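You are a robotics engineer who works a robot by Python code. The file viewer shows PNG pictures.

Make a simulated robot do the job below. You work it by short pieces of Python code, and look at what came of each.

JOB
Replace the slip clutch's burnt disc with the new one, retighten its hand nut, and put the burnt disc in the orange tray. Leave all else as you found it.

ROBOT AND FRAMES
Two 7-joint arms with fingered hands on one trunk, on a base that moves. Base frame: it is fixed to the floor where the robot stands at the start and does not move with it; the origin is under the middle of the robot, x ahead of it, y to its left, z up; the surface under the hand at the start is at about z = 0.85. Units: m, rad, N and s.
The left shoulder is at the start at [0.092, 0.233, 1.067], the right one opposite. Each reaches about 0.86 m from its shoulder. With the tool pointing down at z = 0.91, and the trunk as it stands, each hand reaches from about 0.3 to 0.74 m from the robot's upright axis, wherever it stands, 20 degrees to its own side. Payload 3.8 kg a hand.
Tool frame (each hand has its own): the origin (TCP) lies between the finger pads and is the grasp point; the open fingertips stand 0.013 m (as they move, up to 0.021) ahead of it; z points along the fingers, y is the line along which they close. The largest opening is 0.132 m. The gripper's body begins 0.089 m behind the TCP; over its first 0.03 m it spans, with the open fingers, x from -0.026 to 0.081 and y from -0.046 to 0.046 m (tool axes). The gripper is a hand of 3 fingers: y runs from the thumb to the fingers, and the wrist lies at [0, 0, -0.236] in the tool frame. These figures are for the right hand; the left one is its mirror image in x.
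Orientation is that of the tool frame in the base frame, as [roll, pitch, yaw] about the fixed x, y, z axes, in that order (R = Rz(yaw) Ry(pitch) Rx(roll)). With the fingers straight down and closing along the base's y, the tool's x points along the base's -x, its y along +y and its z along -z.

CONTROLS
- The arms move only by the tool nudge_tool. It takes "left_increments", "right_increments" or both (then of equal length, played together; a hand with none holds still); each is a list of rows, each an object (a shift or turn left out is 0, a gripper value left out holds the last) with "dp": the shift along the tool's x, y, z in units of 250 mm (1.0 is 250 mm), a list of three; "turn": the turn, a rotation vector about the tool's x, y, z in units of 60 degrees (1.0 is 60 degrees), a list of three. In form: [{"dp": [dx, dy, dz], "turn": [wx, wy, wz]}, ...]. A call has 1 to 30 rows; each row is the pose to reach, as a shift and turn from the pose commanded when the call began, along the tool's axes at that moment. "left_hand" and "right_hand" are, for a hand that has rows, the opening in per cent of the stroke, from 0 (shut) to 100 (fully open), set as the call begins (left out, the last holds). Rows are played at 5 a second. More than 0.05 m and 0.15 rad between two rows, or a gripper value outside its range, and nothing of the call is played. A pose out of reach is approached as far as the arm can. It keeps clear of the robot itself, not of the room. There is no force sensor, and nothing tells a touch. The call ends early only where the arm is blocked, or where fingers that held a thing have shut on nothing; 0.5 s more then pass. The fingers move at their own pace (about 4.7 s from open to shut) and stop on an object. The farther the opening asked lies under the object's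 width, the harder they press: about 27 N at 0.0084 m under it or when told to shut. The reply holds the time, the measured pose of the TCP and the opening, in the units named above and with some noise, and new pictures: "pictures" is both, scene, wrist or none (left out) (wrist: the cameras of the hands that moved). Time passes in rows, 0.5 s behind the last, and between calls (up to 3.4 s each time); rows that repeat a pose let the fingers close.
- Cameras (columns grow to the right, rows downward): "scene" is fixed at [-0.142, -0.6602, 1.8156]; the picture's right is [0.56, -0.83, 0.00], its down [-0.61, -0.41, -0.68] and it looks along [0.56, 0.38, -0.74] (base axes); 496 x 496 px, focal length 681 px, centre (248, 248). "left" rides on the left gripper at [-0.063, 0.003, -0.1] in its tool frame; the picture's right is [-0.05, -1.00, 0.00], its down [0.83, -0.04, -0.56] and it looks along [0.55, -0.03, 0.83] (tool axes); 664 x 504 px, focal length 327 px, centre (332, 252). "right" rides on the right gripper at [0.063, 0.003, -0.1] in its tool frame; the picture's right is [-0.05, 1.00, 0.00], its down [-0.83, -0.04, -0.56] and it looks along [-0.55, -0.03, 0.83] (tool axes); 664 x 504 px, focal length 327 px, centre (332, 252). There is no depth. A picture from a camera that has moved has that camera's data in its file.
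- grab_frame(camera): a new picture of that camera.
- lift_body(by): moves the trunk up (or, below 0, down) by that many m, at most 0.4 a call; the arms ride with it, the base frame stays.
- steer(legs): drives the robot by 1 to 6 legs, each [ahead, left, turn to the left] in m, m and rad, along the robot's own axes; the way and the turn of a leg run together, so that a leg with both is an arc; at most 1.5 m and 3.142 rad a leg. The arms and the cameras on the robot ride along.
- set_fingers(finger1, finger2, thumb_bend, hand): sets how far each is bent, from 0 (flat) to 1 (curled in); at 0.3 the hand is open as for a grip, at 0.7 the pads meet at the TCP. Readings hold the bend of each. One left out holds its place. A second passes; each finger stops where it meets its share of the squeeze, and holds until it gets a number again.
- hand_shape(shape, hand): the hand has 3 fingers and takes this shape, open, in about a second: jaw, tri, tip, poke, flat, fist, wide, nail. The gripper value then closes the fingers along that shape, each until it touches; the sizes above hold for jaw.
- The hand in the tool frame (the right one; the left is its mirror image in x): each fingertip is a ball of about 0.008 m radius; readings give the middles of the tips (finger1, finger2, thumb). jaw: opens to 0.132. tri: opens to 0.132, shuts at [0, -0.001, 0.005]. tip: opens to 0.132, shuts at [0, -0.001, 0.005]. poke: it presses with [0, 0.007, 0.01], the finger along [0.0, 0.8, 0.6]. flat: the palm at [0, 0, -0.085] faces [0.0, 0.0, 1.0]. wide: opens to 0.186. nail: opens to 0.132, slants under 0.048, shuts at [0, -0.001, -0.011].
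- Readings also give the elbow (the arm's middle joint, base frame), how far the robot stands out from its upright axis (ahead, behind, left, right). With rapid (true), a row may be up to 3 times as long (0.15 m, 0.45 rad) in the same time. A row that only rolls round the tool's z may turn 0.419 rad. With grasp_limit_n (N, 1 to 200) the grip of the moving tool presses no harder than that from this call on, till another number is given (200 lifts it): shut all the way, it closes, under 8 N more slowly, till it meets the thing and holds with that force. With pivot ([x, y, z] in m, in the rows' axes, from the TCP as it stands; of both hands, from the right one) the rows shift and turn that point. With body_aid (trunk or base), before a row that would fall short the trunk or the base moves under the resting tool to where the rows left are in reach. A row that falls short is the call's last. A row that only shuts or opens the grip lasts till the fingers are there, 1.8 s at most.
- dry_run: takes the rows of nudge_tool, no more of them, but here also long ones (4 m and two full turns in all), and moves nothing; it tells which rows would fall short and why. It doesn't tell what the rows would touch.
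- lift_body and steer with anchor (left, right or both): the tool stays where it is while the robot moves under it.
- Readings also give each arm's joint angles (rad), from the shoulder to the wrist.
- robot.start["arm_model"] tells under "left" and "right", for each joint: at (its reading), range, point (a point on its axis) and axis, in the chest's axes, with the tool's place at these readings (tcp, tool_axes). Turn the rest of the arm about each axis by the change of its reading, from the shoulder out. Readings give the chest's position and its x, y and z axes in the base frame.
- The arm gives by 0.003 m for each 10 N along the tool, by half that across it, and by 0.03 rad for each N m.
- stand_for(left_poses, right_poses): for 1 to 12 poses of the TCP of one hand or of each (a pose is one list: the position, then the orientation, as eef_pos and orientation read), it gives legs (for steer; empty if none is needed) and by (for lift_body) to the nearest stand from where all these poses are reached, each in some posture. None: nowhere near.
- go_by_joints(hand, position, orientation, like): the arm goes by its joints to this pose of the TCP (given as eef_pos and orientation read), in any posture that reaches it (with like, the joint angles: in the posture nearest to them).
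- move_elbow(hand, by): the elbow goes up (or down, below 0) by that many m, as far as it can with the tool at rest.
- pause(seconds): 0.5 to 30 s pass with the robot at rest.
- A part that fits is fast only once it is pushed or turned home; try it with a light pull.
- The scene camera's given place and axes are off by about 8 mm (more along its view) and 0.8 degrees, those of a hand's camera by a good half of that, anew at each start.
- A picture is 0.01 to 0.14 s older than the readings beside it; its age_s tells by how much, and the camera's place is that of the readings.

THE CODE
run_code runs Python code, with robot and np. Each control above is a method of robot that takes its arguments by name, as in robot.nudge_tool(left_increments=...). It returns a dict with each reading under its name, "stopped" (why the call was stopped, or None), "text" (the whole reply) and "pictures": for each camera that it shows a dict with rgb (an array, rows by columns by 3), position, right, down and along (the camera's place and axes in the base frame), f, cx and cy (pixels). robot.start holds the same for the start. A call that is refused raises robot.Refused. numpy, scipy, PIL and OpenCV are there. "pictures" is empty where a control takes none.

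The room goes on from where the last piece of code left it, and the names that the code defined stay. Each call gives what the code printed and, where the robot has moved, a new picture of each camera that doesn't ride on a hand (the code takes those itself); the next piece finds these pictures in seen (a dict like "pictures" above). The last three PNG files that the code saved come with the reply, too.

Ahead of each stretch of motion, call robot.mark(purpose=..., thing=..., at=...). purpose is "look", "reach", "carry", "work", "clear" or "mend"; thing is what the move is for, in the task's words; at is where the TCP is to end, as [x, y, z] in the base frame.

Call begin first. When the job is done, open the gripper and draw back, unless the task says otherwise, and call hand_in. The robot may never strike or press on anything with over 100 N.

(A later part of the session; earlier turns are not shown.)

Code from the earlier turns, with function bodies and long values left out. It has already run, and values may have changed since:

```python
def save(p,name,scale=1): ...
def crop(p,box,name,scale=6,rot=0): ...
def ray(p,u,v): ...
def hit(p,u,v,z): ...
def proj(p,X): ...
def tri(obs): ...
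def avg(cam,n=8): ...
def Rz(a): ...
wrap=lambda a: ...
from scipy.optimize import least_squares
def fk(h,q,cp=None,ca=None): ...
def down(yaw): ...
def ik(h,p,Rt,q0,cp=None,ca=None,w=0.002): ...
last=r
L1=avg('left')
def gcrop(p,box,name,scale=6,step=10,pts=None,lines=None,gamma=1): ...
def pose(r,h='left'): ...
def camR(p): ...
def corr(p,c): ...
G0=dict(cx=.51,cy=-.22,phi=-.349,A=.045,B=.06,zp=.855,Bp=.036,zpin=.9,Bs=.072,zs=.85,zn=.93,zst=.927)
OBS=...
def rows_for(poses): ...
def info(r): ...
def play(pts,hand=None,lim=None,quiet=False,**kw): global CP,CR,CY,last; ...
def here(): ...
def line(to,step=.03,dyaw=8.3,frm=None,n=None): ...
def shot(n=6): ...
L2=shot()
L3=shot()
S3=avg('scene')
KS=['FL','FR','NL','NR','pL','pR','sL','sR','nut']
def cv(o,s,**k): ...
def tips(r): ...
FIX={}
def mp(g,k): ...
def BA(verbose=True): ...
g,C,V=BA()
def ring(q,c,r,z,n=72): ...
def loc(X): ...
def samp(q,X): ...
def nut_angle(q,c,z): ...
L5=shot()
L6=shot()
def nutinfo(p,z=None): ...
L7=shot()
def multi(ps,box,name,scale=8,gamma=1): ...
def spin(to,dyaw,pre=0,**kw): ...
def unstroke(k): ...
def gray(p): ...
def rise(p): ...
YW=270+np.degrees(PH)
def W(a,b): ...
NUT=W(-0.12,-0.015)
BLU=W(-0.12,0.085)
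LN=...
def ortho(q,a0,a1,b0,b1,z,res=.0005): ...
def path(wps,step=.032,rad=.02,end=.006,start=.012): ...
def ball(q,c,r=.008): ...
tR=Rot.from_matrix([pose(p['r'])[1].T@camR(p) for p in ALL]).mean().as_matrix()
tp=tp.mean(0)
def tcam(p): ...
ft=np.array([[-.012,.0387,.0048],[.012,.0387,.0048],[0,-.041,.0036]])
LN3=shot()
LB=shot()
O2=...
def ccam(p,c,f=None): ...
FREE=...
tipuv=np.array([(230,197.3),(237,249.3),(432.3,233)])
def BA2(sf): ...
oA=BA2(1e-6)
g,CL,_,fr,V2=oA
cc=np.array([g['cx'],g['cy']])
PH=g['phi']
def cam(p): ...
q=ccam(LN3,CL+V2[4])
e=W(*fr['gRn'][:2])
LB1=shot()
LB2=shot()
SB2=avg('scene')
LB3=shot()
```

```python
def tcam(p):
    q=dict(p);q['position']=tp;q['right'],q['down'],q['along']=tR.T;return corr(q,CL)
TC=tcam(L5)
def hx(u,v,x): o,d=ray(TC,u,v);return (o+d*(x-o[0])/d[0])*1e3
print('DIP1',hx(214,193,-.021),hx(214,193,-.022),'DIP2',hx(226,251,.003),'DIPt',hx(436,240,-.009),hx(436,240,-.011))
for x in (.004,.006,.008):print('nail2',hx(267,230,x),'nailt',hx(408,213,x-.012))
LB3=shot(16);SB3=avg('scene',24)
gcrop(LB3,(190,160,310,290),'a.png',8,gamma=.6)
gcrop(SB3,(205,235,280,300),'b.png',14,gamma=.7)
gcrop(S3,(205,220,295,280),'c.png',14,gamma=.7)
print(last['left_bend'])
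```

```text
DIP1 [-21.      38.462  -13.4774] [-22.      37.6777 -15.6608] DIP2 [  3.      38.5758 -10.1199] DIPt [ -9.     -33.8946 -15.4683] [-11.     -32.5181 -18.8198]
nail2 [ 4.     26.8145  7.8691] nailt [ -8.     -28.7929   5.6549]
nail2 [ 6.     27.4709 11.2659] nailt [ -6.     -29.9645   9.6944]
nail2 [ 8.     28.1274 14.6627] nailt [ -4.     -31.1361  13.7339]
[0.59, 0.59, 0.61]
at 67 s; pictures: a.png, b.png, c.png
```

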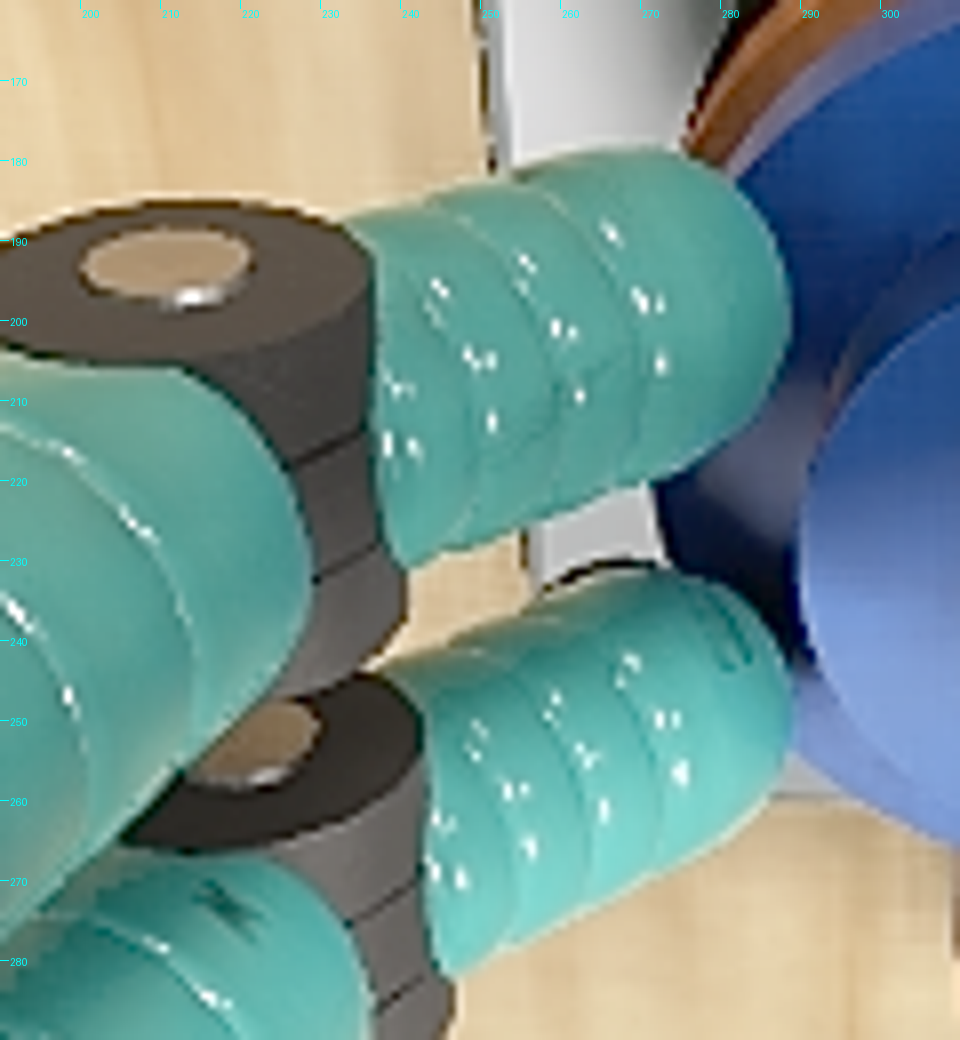

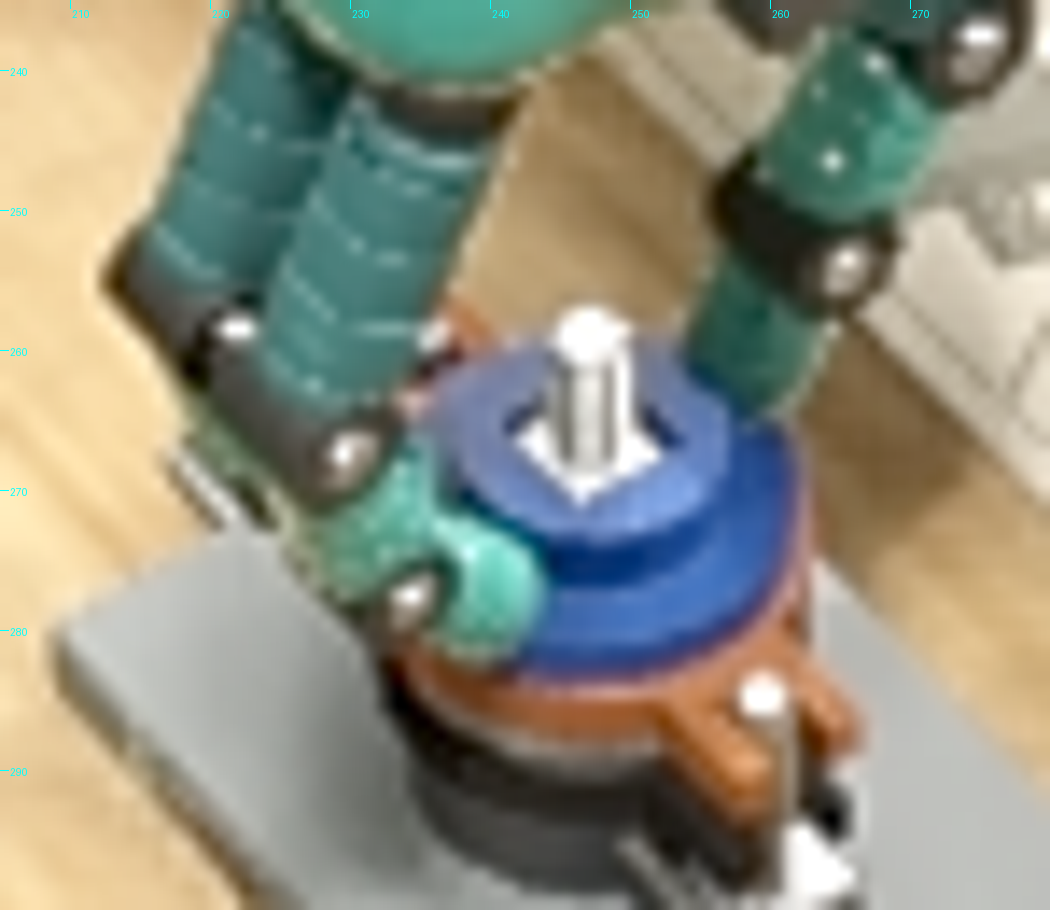

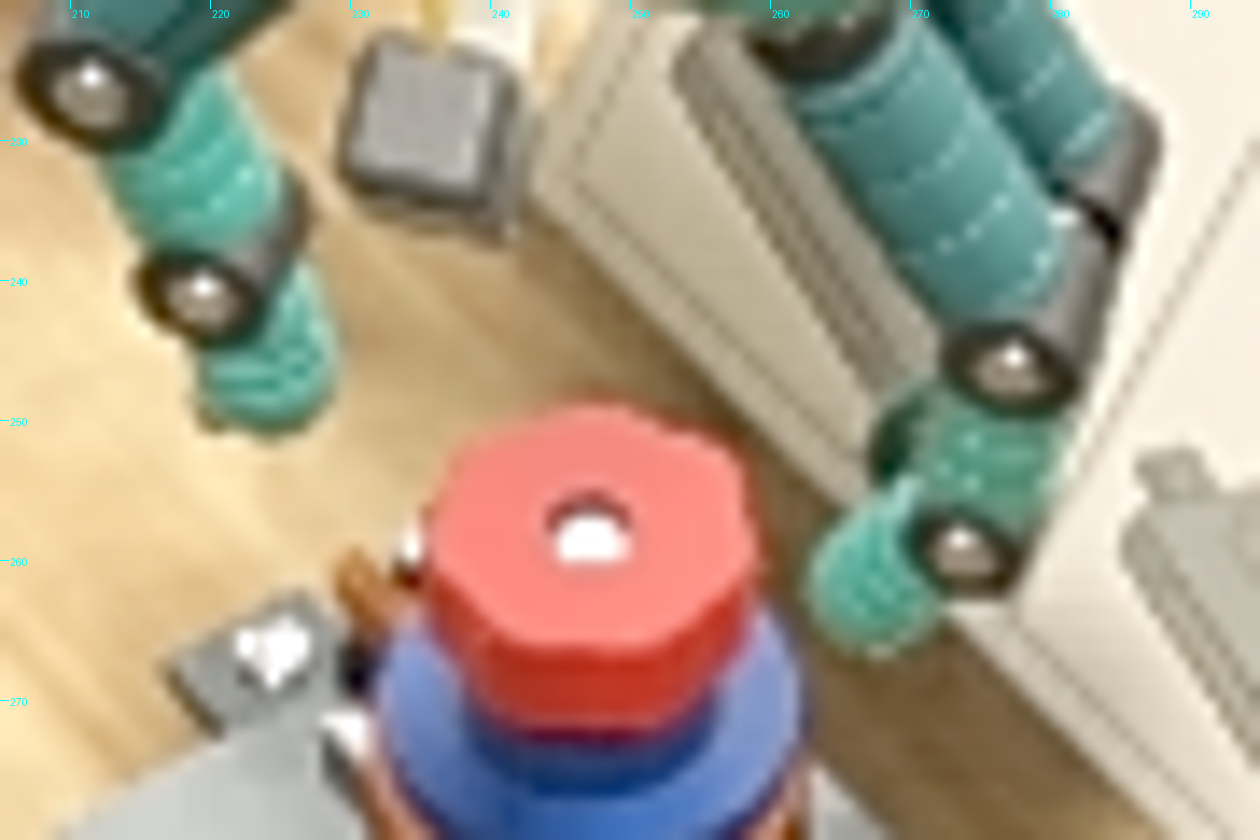

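```python
robot.mark(purpose='carry',thing='blue pressure cap',at=[*BLU,0.871])
play(line([*cc,0.9414,YW],step=.004))
LB4=shot();SB4=avg('scene',16)
multi([LB3,LB4],(240,100,430,300),'a.png',4,.8)
gcrop(SB4,(205,235,280,300),'b.png',14,gamma=.7)
```

```text
t 67.4 stop None pos [ 0.5128 -0.2228  0.9399] err mm [ 1.5  0.1 -1.5] rot err deg [-0.07 -0.01 -0.07] yaw 249.7 w 0.033 
   tips [[-12.9, 26.6, 5.0], [12.1, 26.6, 4.9], [-0.1, -23.7, 3.5]] q [2.445, 0.646, -1.531, 1.6, -1.155, 1.464, 1.429] chest z 1.0554
at 67 s; pictures: scene, a.png, b.png
```

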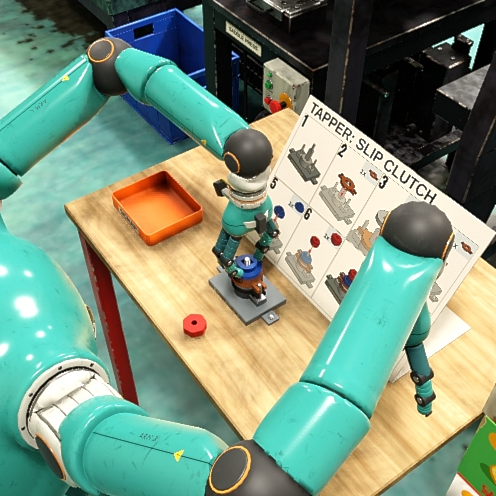

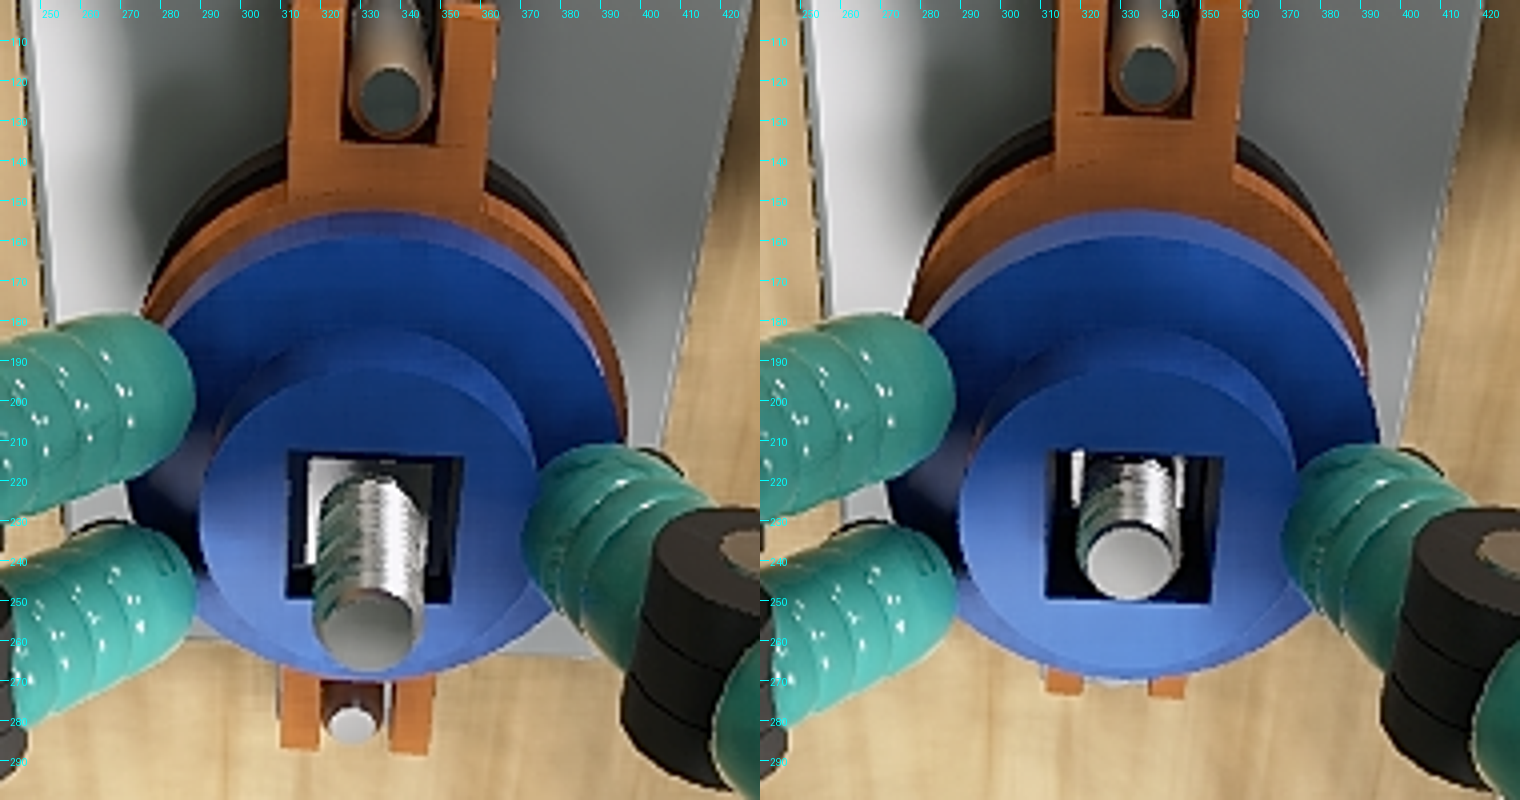

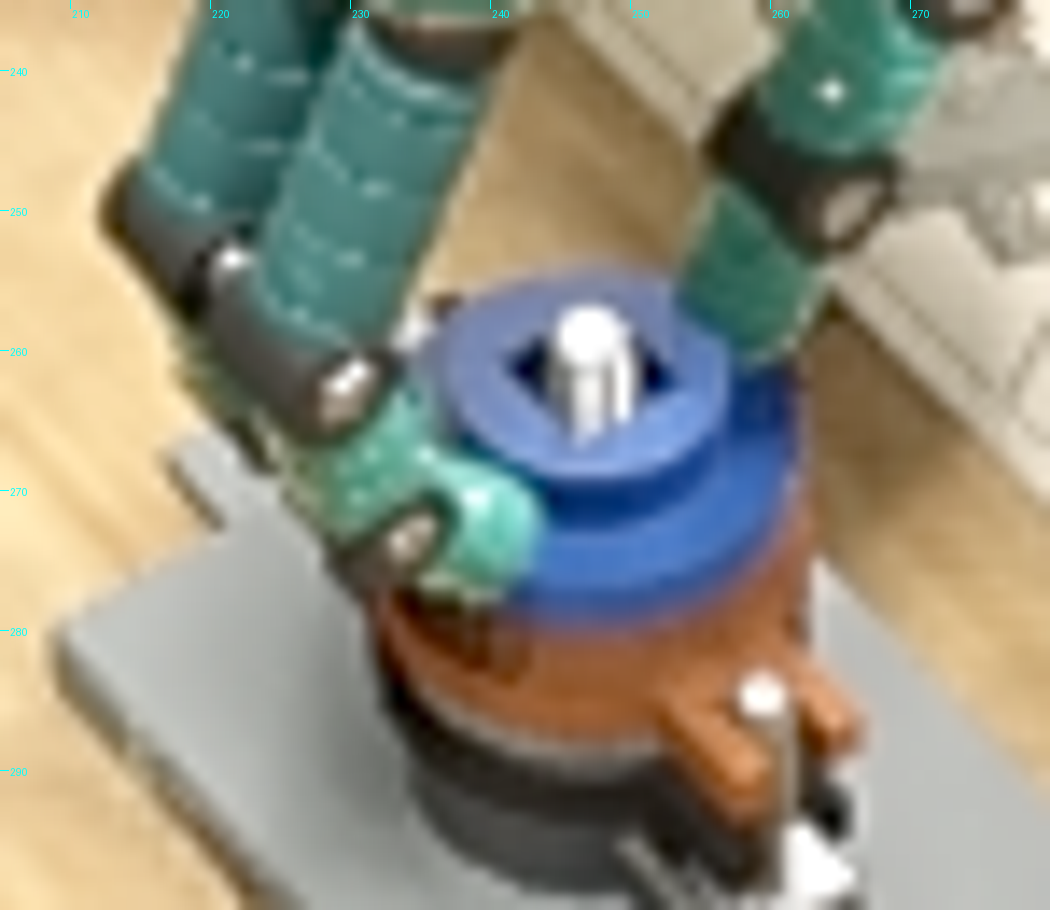

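```python
play(path([[*cc,0.992,YW],[*BLU,0.985,YW],[*BLU,0.8693,YW]],rad=.022,end=.004))
LB5=shot()
multi([LB4,LB5],(240,100,430,300),'a.png',4,.8)
```

```text
t 70.2 stop None pos [ 0.4282 -0.1007  0.8705] err mm [-0.   0.2  1.2] rot err deg [-0.04  0.05 -0.07] yaw 249.7 w 0.0329 
   tips [[-12.9, 26.6, 5.0], [12.1, 26.6, 4.9], [-0.1, -23.7, 3.5]] q [2.395, 0.883, -1.593, 2.267, -1.307, 1.258, 1.819] chest z 1.0554
at 70 s; pictures: scene, a.png
```

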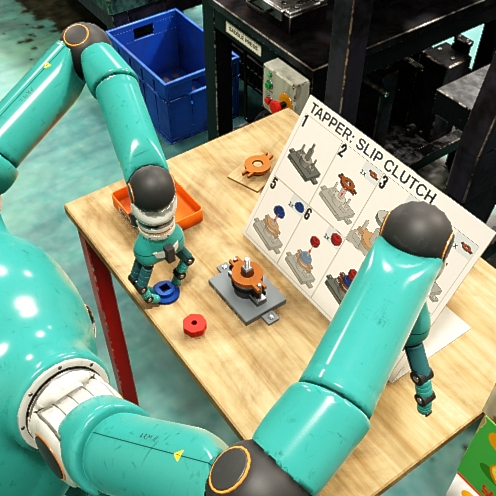

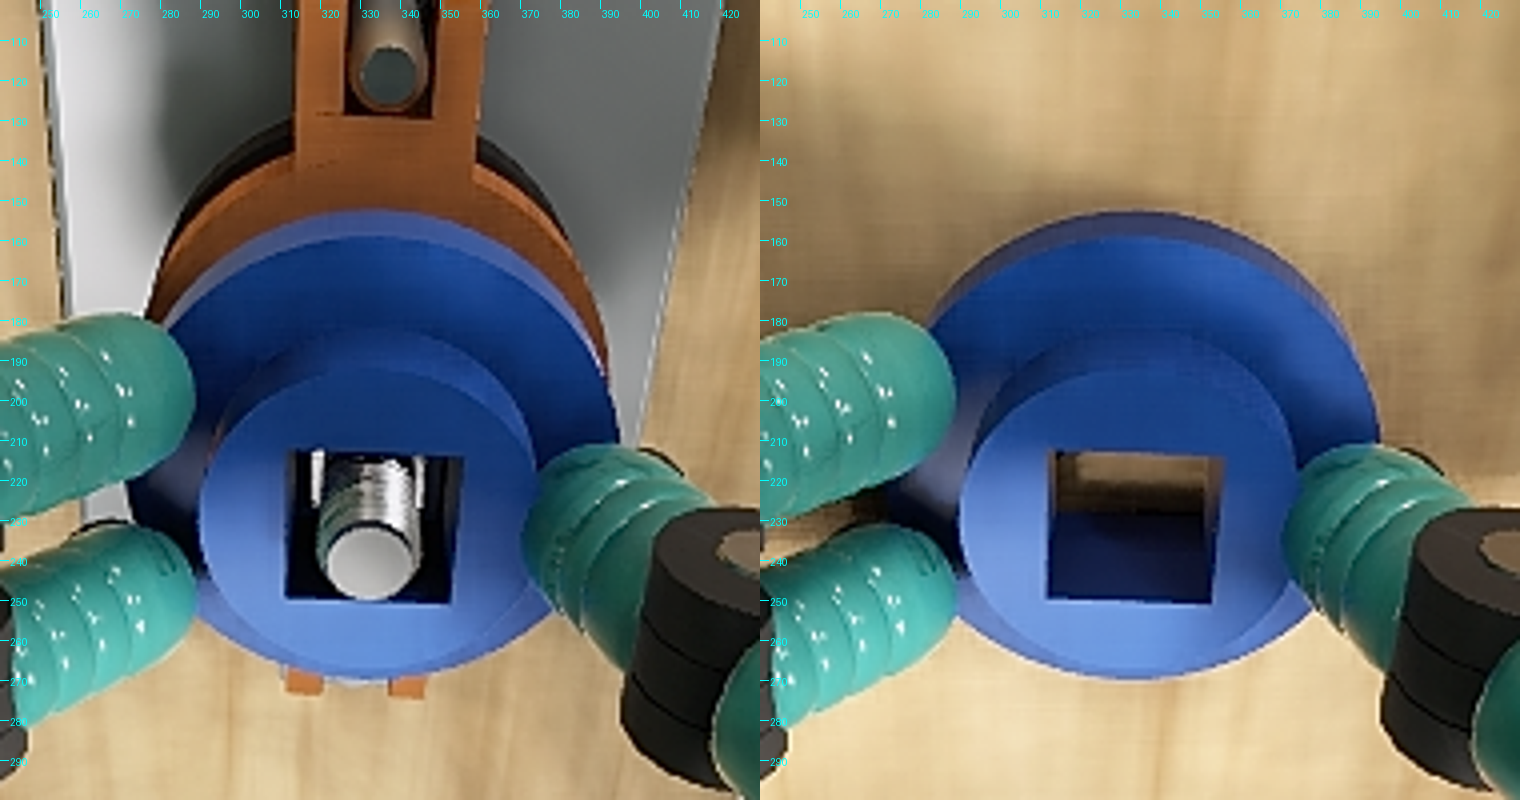

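```python
robot.mark(purpose='clear',thing='blue pressure cap',at=[*BLU,0.90])
play([[*BLU,0.871,YW]]*3,hand=53)
LB6=shot()
robot.mark(purpose='reach',thing='upper friction disc',at=[*cc,0.909])
play(path([[*BLU,0.972,YW],[*cc,0.972,YW],[*cc,0.909,YW]],rad=.04,end=.004))
LG=shot()
multi([LB5,LB6],(240,100,430,300),'b.png',4,.8)
gcrop(LG,(200,40,470,320),'a.png',4,gamma=.8,pts=[proj(cam(LG),mp(g,k)) for k in KS+['stud']],lines=[ring(cam(LG),cc,.0275,.908)])
```

```text
t 71.1 stop None pos [ 0.4277 -0.1009  0.8709] err mm [-0.5 -0.  -0.1] rot err deg [-0.04  0.05 -0.07] yaw 249.7 w 0.0698 
   tips [[-11.6, 42.6, 5.3], [11.8, 43.2, 5.1], [-0.3, -44.6, 4.5]] q [2.396, 0.883, -1.59, 2.267, -1.306, 1.26, 1.819] chest z 1.0554
t 73.7 stop None pos [ 0.5112 -0.2226  0.9092] err mm [-0.1  0.3  0.2] rot err deg [-0.07 -0.01 -0.07] yaw 249.7 w 0.0699 
   tips [[-11.6, 42.6, 5.3], [11.8, 43.2, 5.1], [-0.3, -44.6, 4.5]] q [2.407, 0.634, -1.564, 1.634, -1.197, 1.407, 1.452] chest z 1.0549
at 74 s; pictures: scene, b.png, a.png
```

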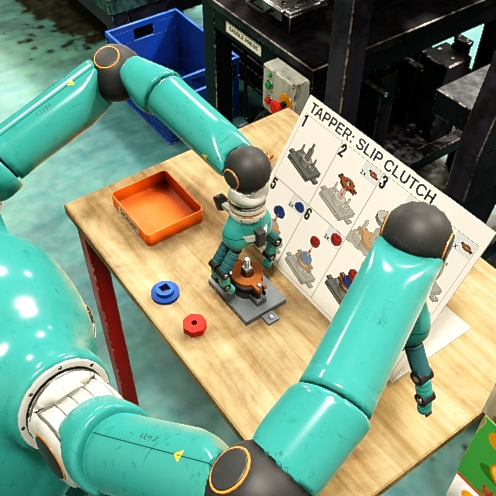

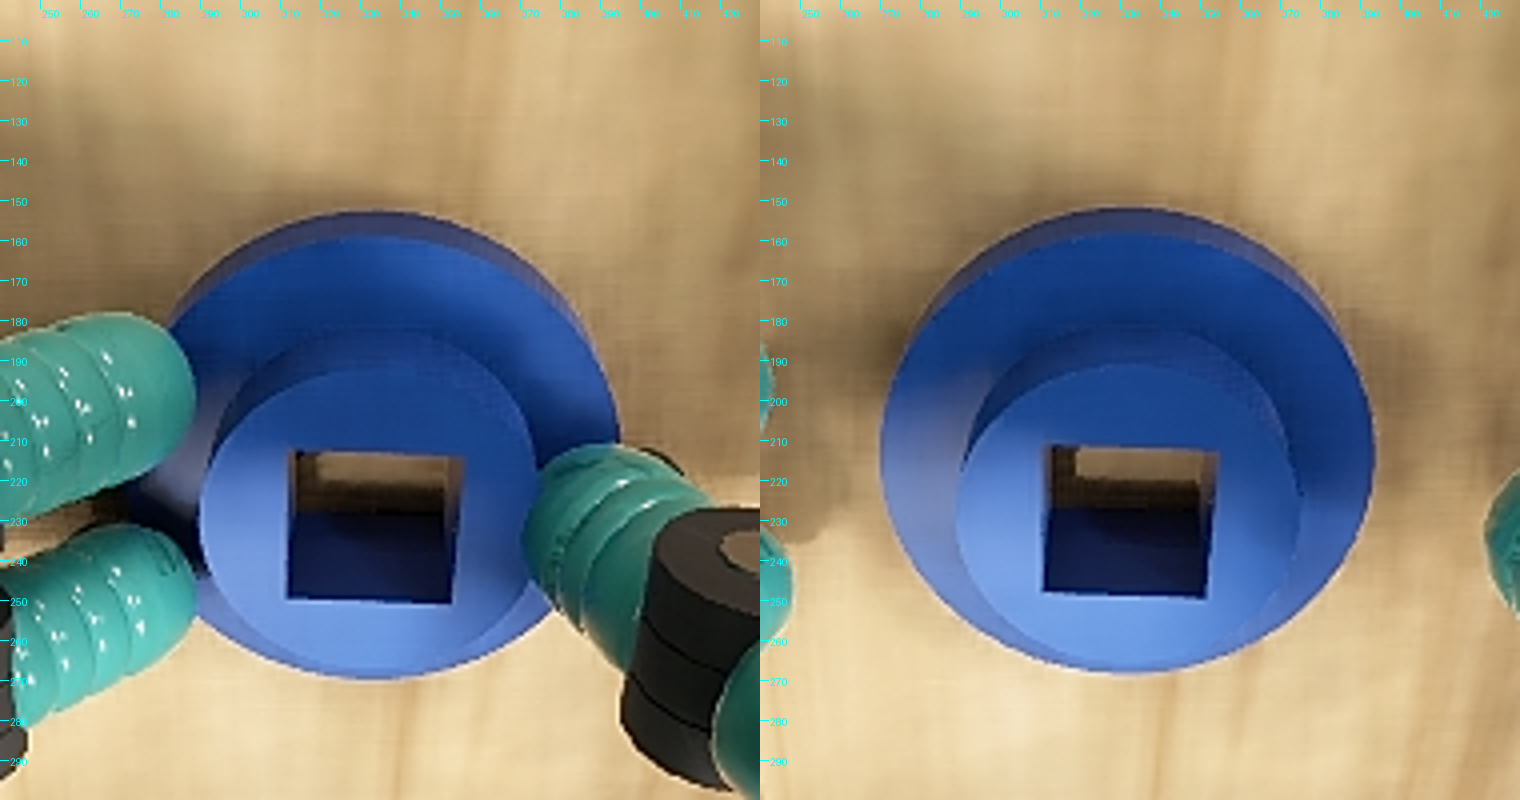

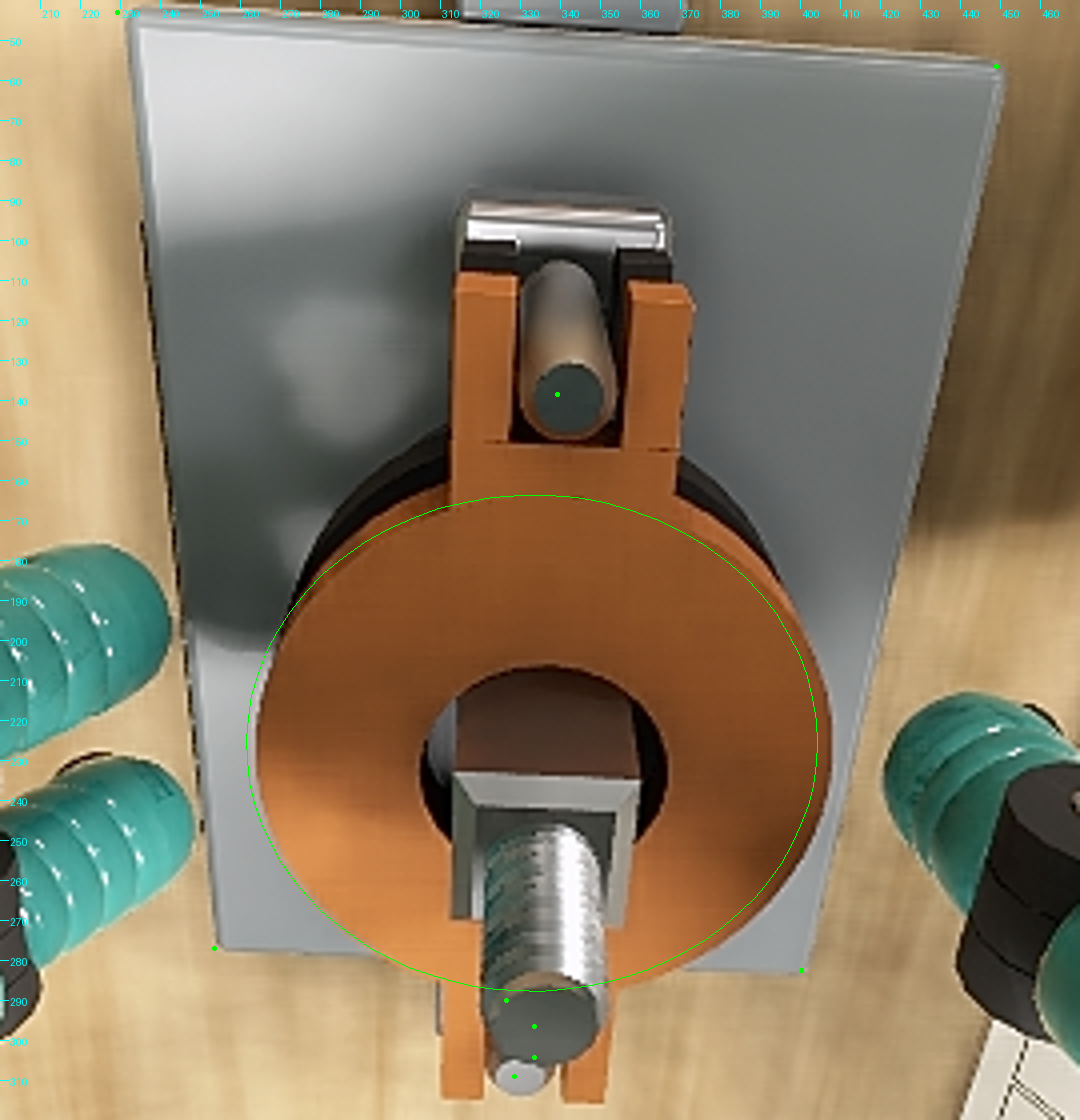

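```python
c1=W(0.0008,0)
play([[*c1,0.909,YW]]*5,hand=0,lim=18)
LG1=shot()
robot.mark(purpose='carry',thing='upper friction disc',at=[*NUT,0.880])
if 0.048<last['left_width']<0.056:
    play(line([*c1,0.927,YW],step=.005))
LG2=shot();SG2=avg('scene',12)
multi([LG1,LG2],(240,80,430,330),'a.png',4,.8)
gcrop(SG2,(205,235,285,315),'b.png',11,gamma=.7)
```

```text
t 75.9 stop None pos [ 0.5118 -0.2236  0.91  ] err mm [-0.3 -0.5  1. ] rot err deg [-0.07 -0.01 -0.07] yaw 249.7 w 0.0482 
   tips [[-11.7, 30.5, 4.6], [12.9, 30.8, 4.9], [0.0, -32.6, 4.1]] q [2.405, 0.634, -1.564, 1.63, -1.197, 1.407, 1.45] chest z 1.0549
t 77.1 stop None pos [ 0.5112 -0.2244  0.9277] err mm [-0.9 -1.3  0.7] rot err deg [-0.07 -0.01 -0.07] yaw 249.7 w 0.0482 
   tips [[-11.7, 30.5, 4.6], [12.9, 30.8, 4.9], [0.0, -32.6, 4.1]] q [2.429, 0.637, -1.545, 1.609, -1.171, 1.44, 1.436] chest z 1.0549
at 77 s; pictures: scene, a.png, b.png
```

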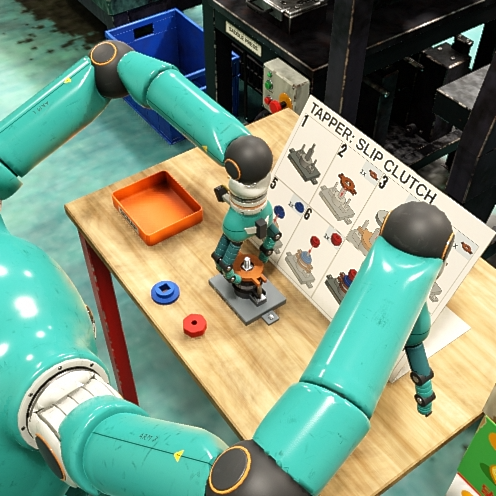

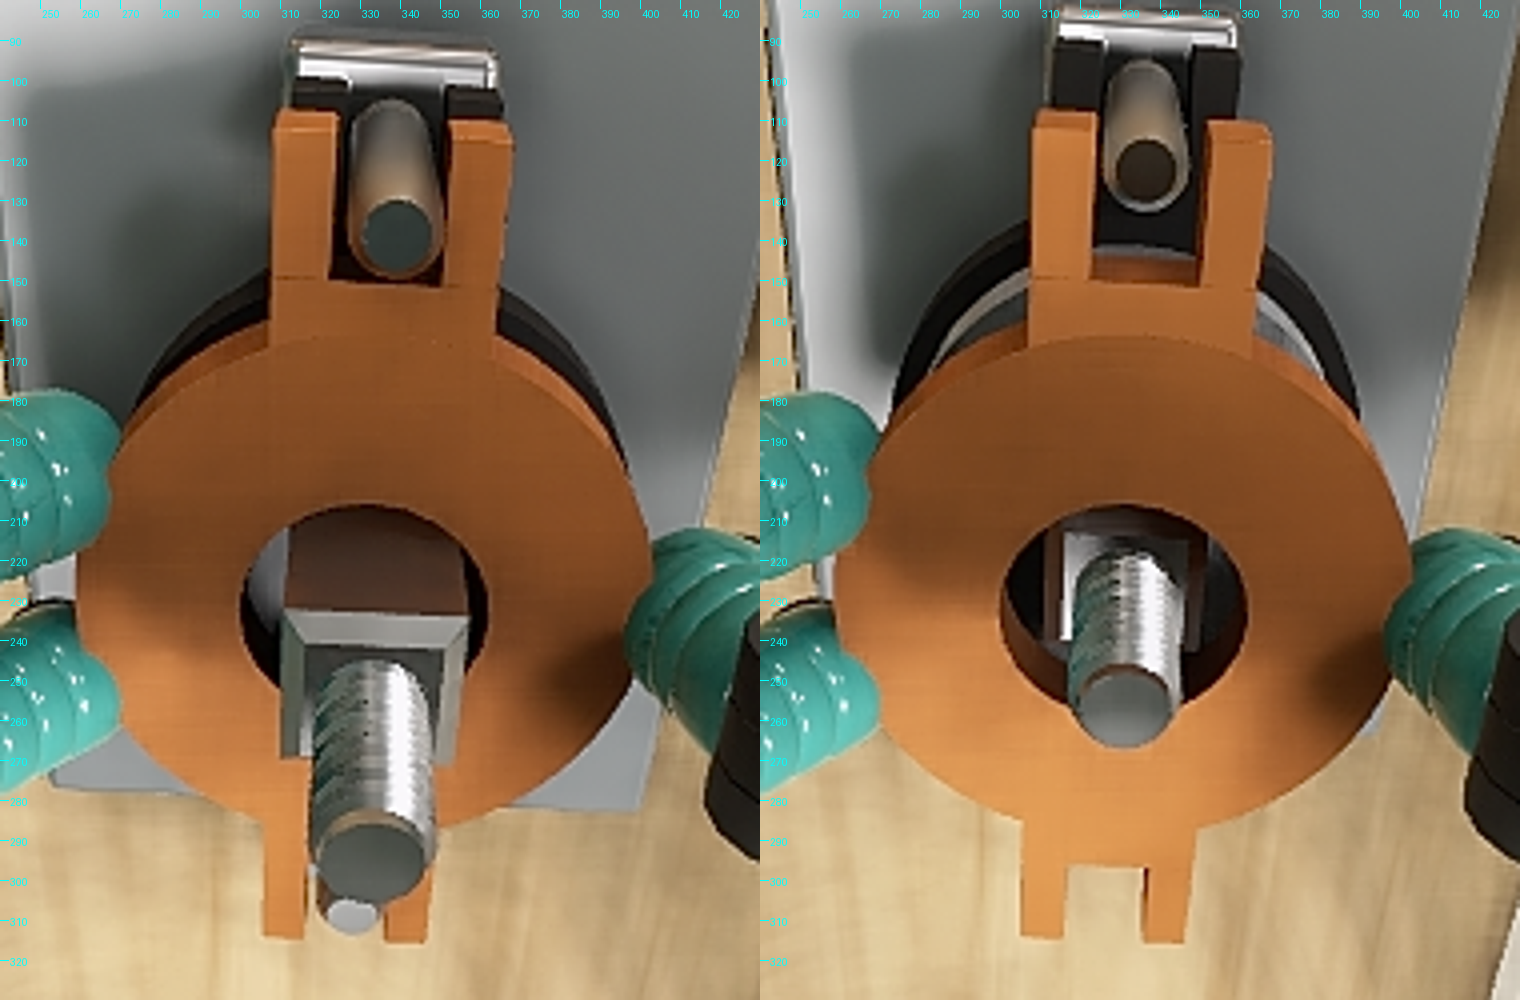

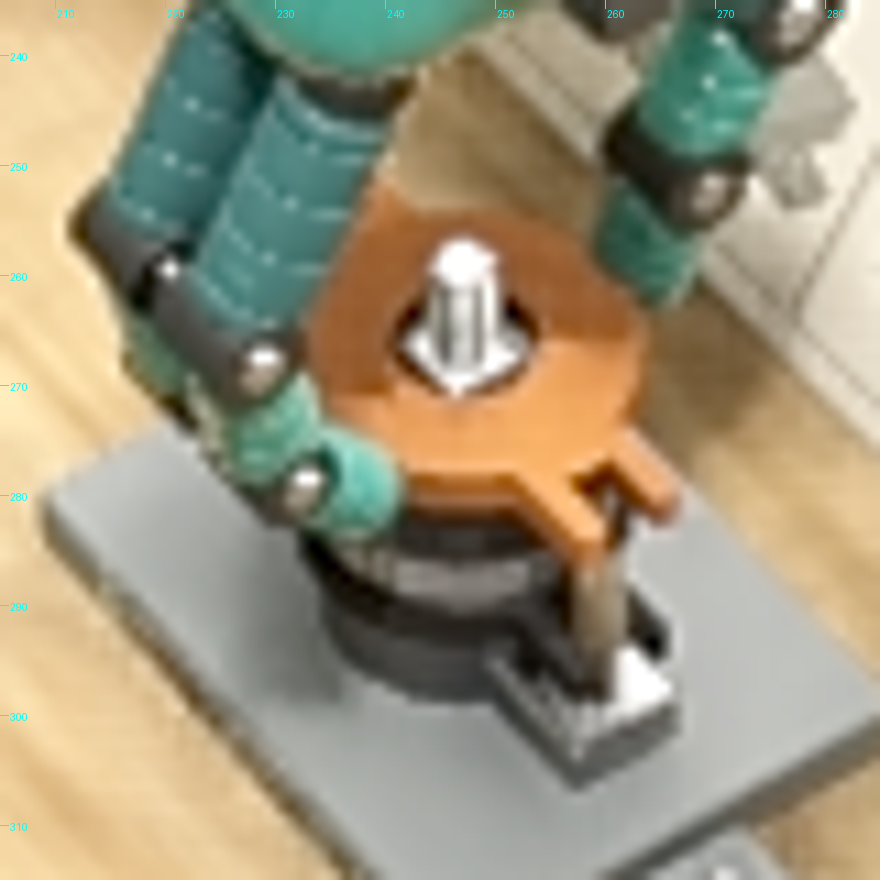

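```python
play(path([[*c1,0.982,YW],[*NUT,0.975,YW],[*NUT,0.8797,YW]],rad=.022,end=.004))
LG3=shot();SG3=avg('scene',8)
multi([LG2,LG3],(240,80,430,330),'a.png',4,.8)
gcrop(SG3,(140,270,240,360),'b.png',9,gamma=.7)
```

```text
t 79.6 stop None pos [ 0.3941 -0.1948  0.8803] err mm [ 0.6 -0.1  0.6] rot err deg [-0.07 -0.01 -0.07] yaw 249.7 w 0.0482 
   tips [[-11.7, 30.5, 4.6], [12.9, 30.8, 4.9], [0.0, -32.6, 4.1]] q [2.464, 0.578, -1.567, 1.99, -1.232, 1.262, 1.85] chest z 1.055
at 80 s; pictures: scene, a.png, b.png
```

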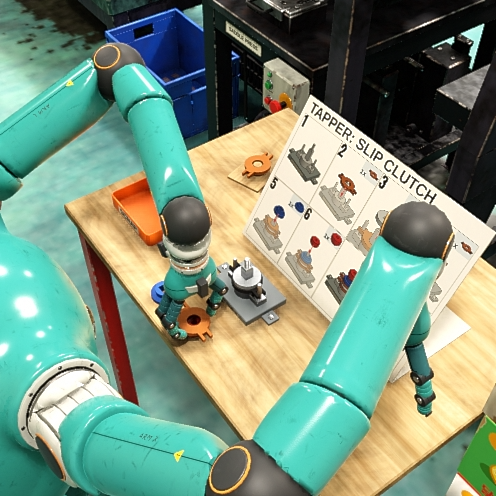

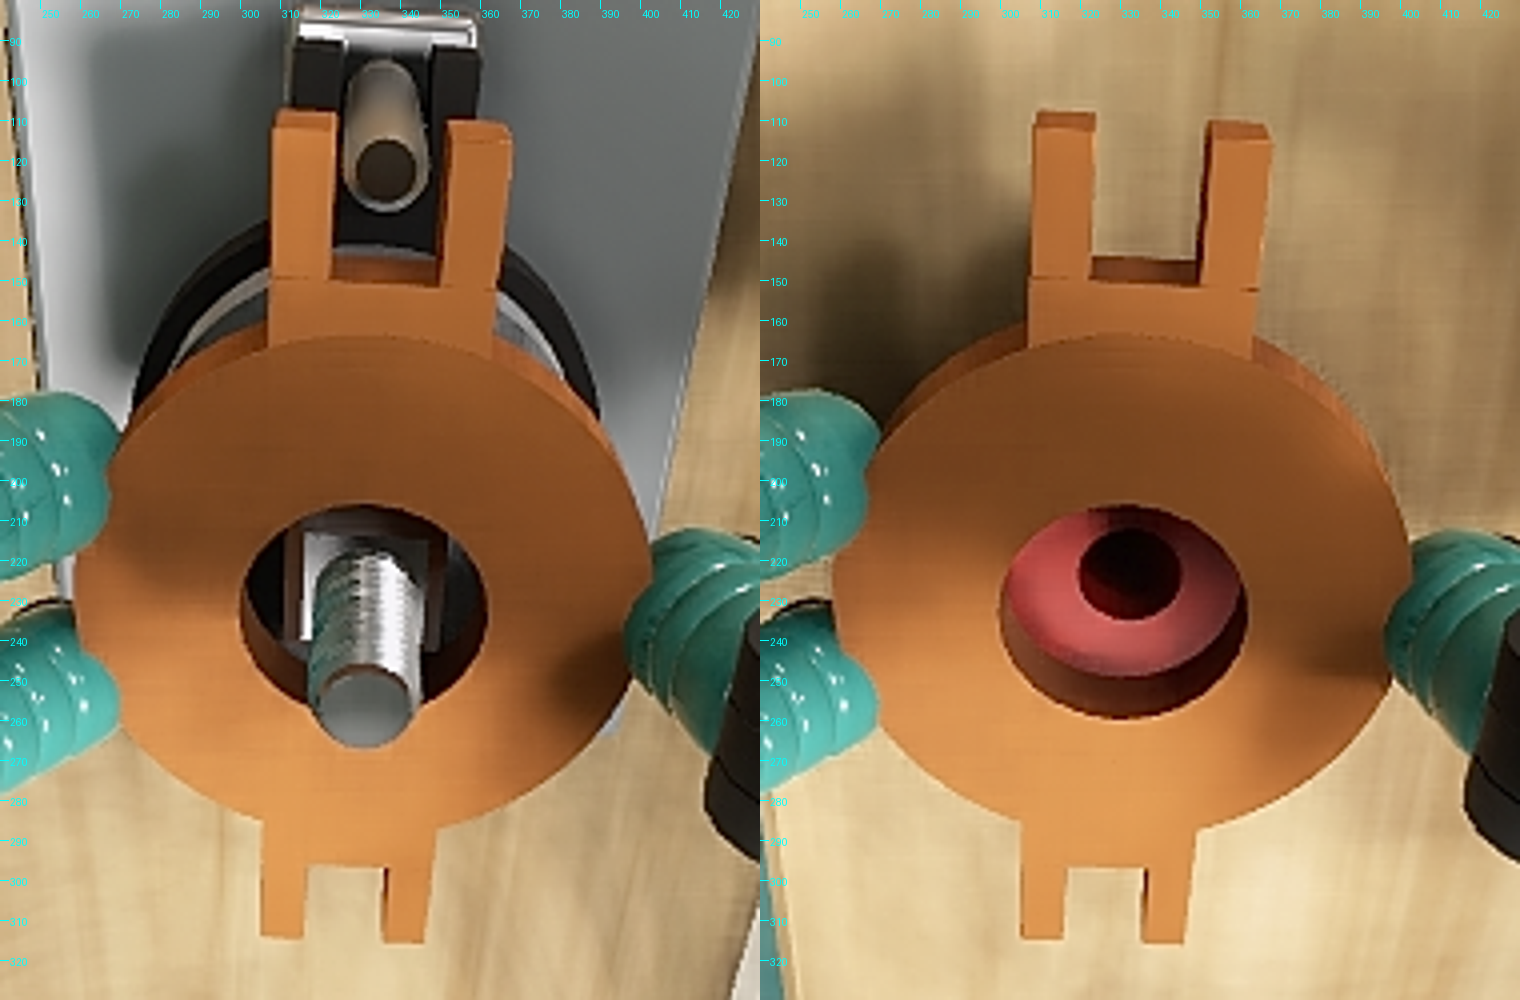

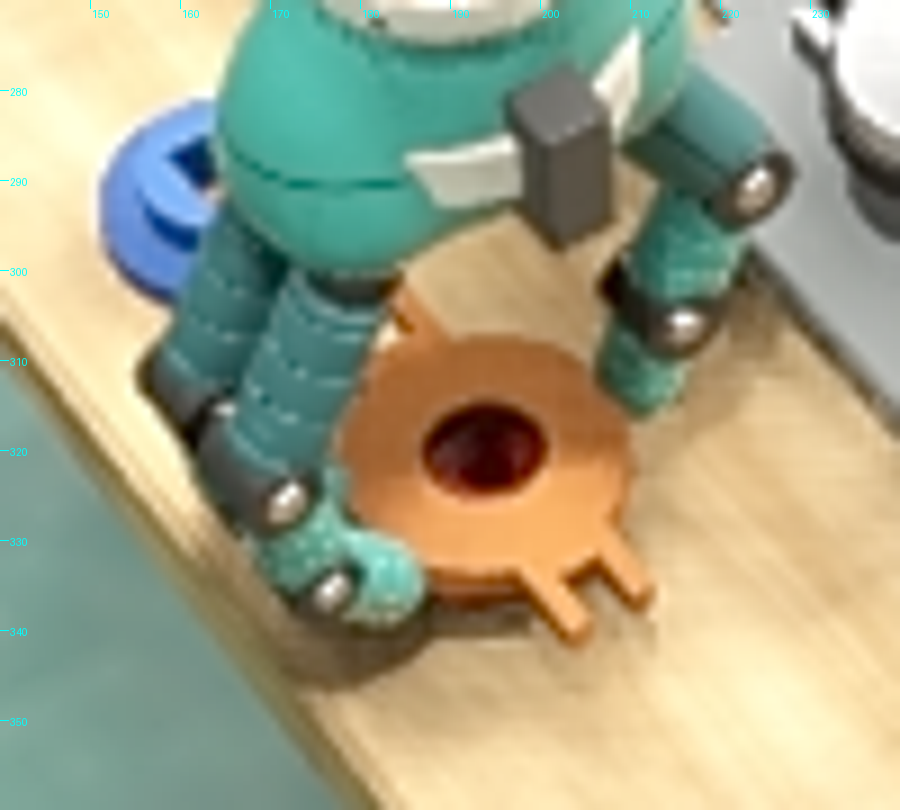

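```python
robot.mark(purpose='clear',thing='upper friction disc',at=[*NUT,0.91])
play([here()],hand=50)
LG4=shot()
robot.mark(purpose='reach',thing='steel plate',at=[*c1,0.9037])
play(path([[*NUT,0.972,YW],[*c1,0.972,YW],[*c1,0.9037,YW]],rad=.04,end=.004))
LP=shot()
multi([LG3,LG4],(240,80,430,330),'b.png',4,.8)
gcrop(LP,(200,40,470,320),'a.png',4,gamma=.8,pts=[proj(cam(LP),mp(g,k)) for k in KS+['stud']],lines=[ring(cam(LP),c1,.0245,.900),ring(cam(LP),c1,.0275,.892)])
```

```text
t 80.8 stop None pos [ 0.3937 -0.1948  0.8798] err mm [ 0.2 -0.1  0.1] rot err deg [-0.04  0.05 -0.07] yaw 249.7 w 0.0658 
   tips [[-11.7, 40.6, 5.5], [12.3, 40.6, 4.7], [-0.9, -41.6, 3.8]] q [2.463, 0.578, -1.569, 1.99, -1.234, 1.26, 1.85] chest z 1.055
t 83.5 stop None pos [ 0.5125 -0.2253  0.9052] err mm [ 0.4 -2.2  1.5] rot err deg [-0.07 -0.01 -0.07] yaw 249.7 w 0.0659 
   tips [[-11.7, 40.6, 5.5], [12.3, 40.6, 4.7], [-0.9, -41.6, 3.8]] q [2.398, 0.627, -1.571, 1.63, -1.203, 1.398, 1.452] chest z 1.0557
at 83 s; pictures: scene, b.png, a.png
```

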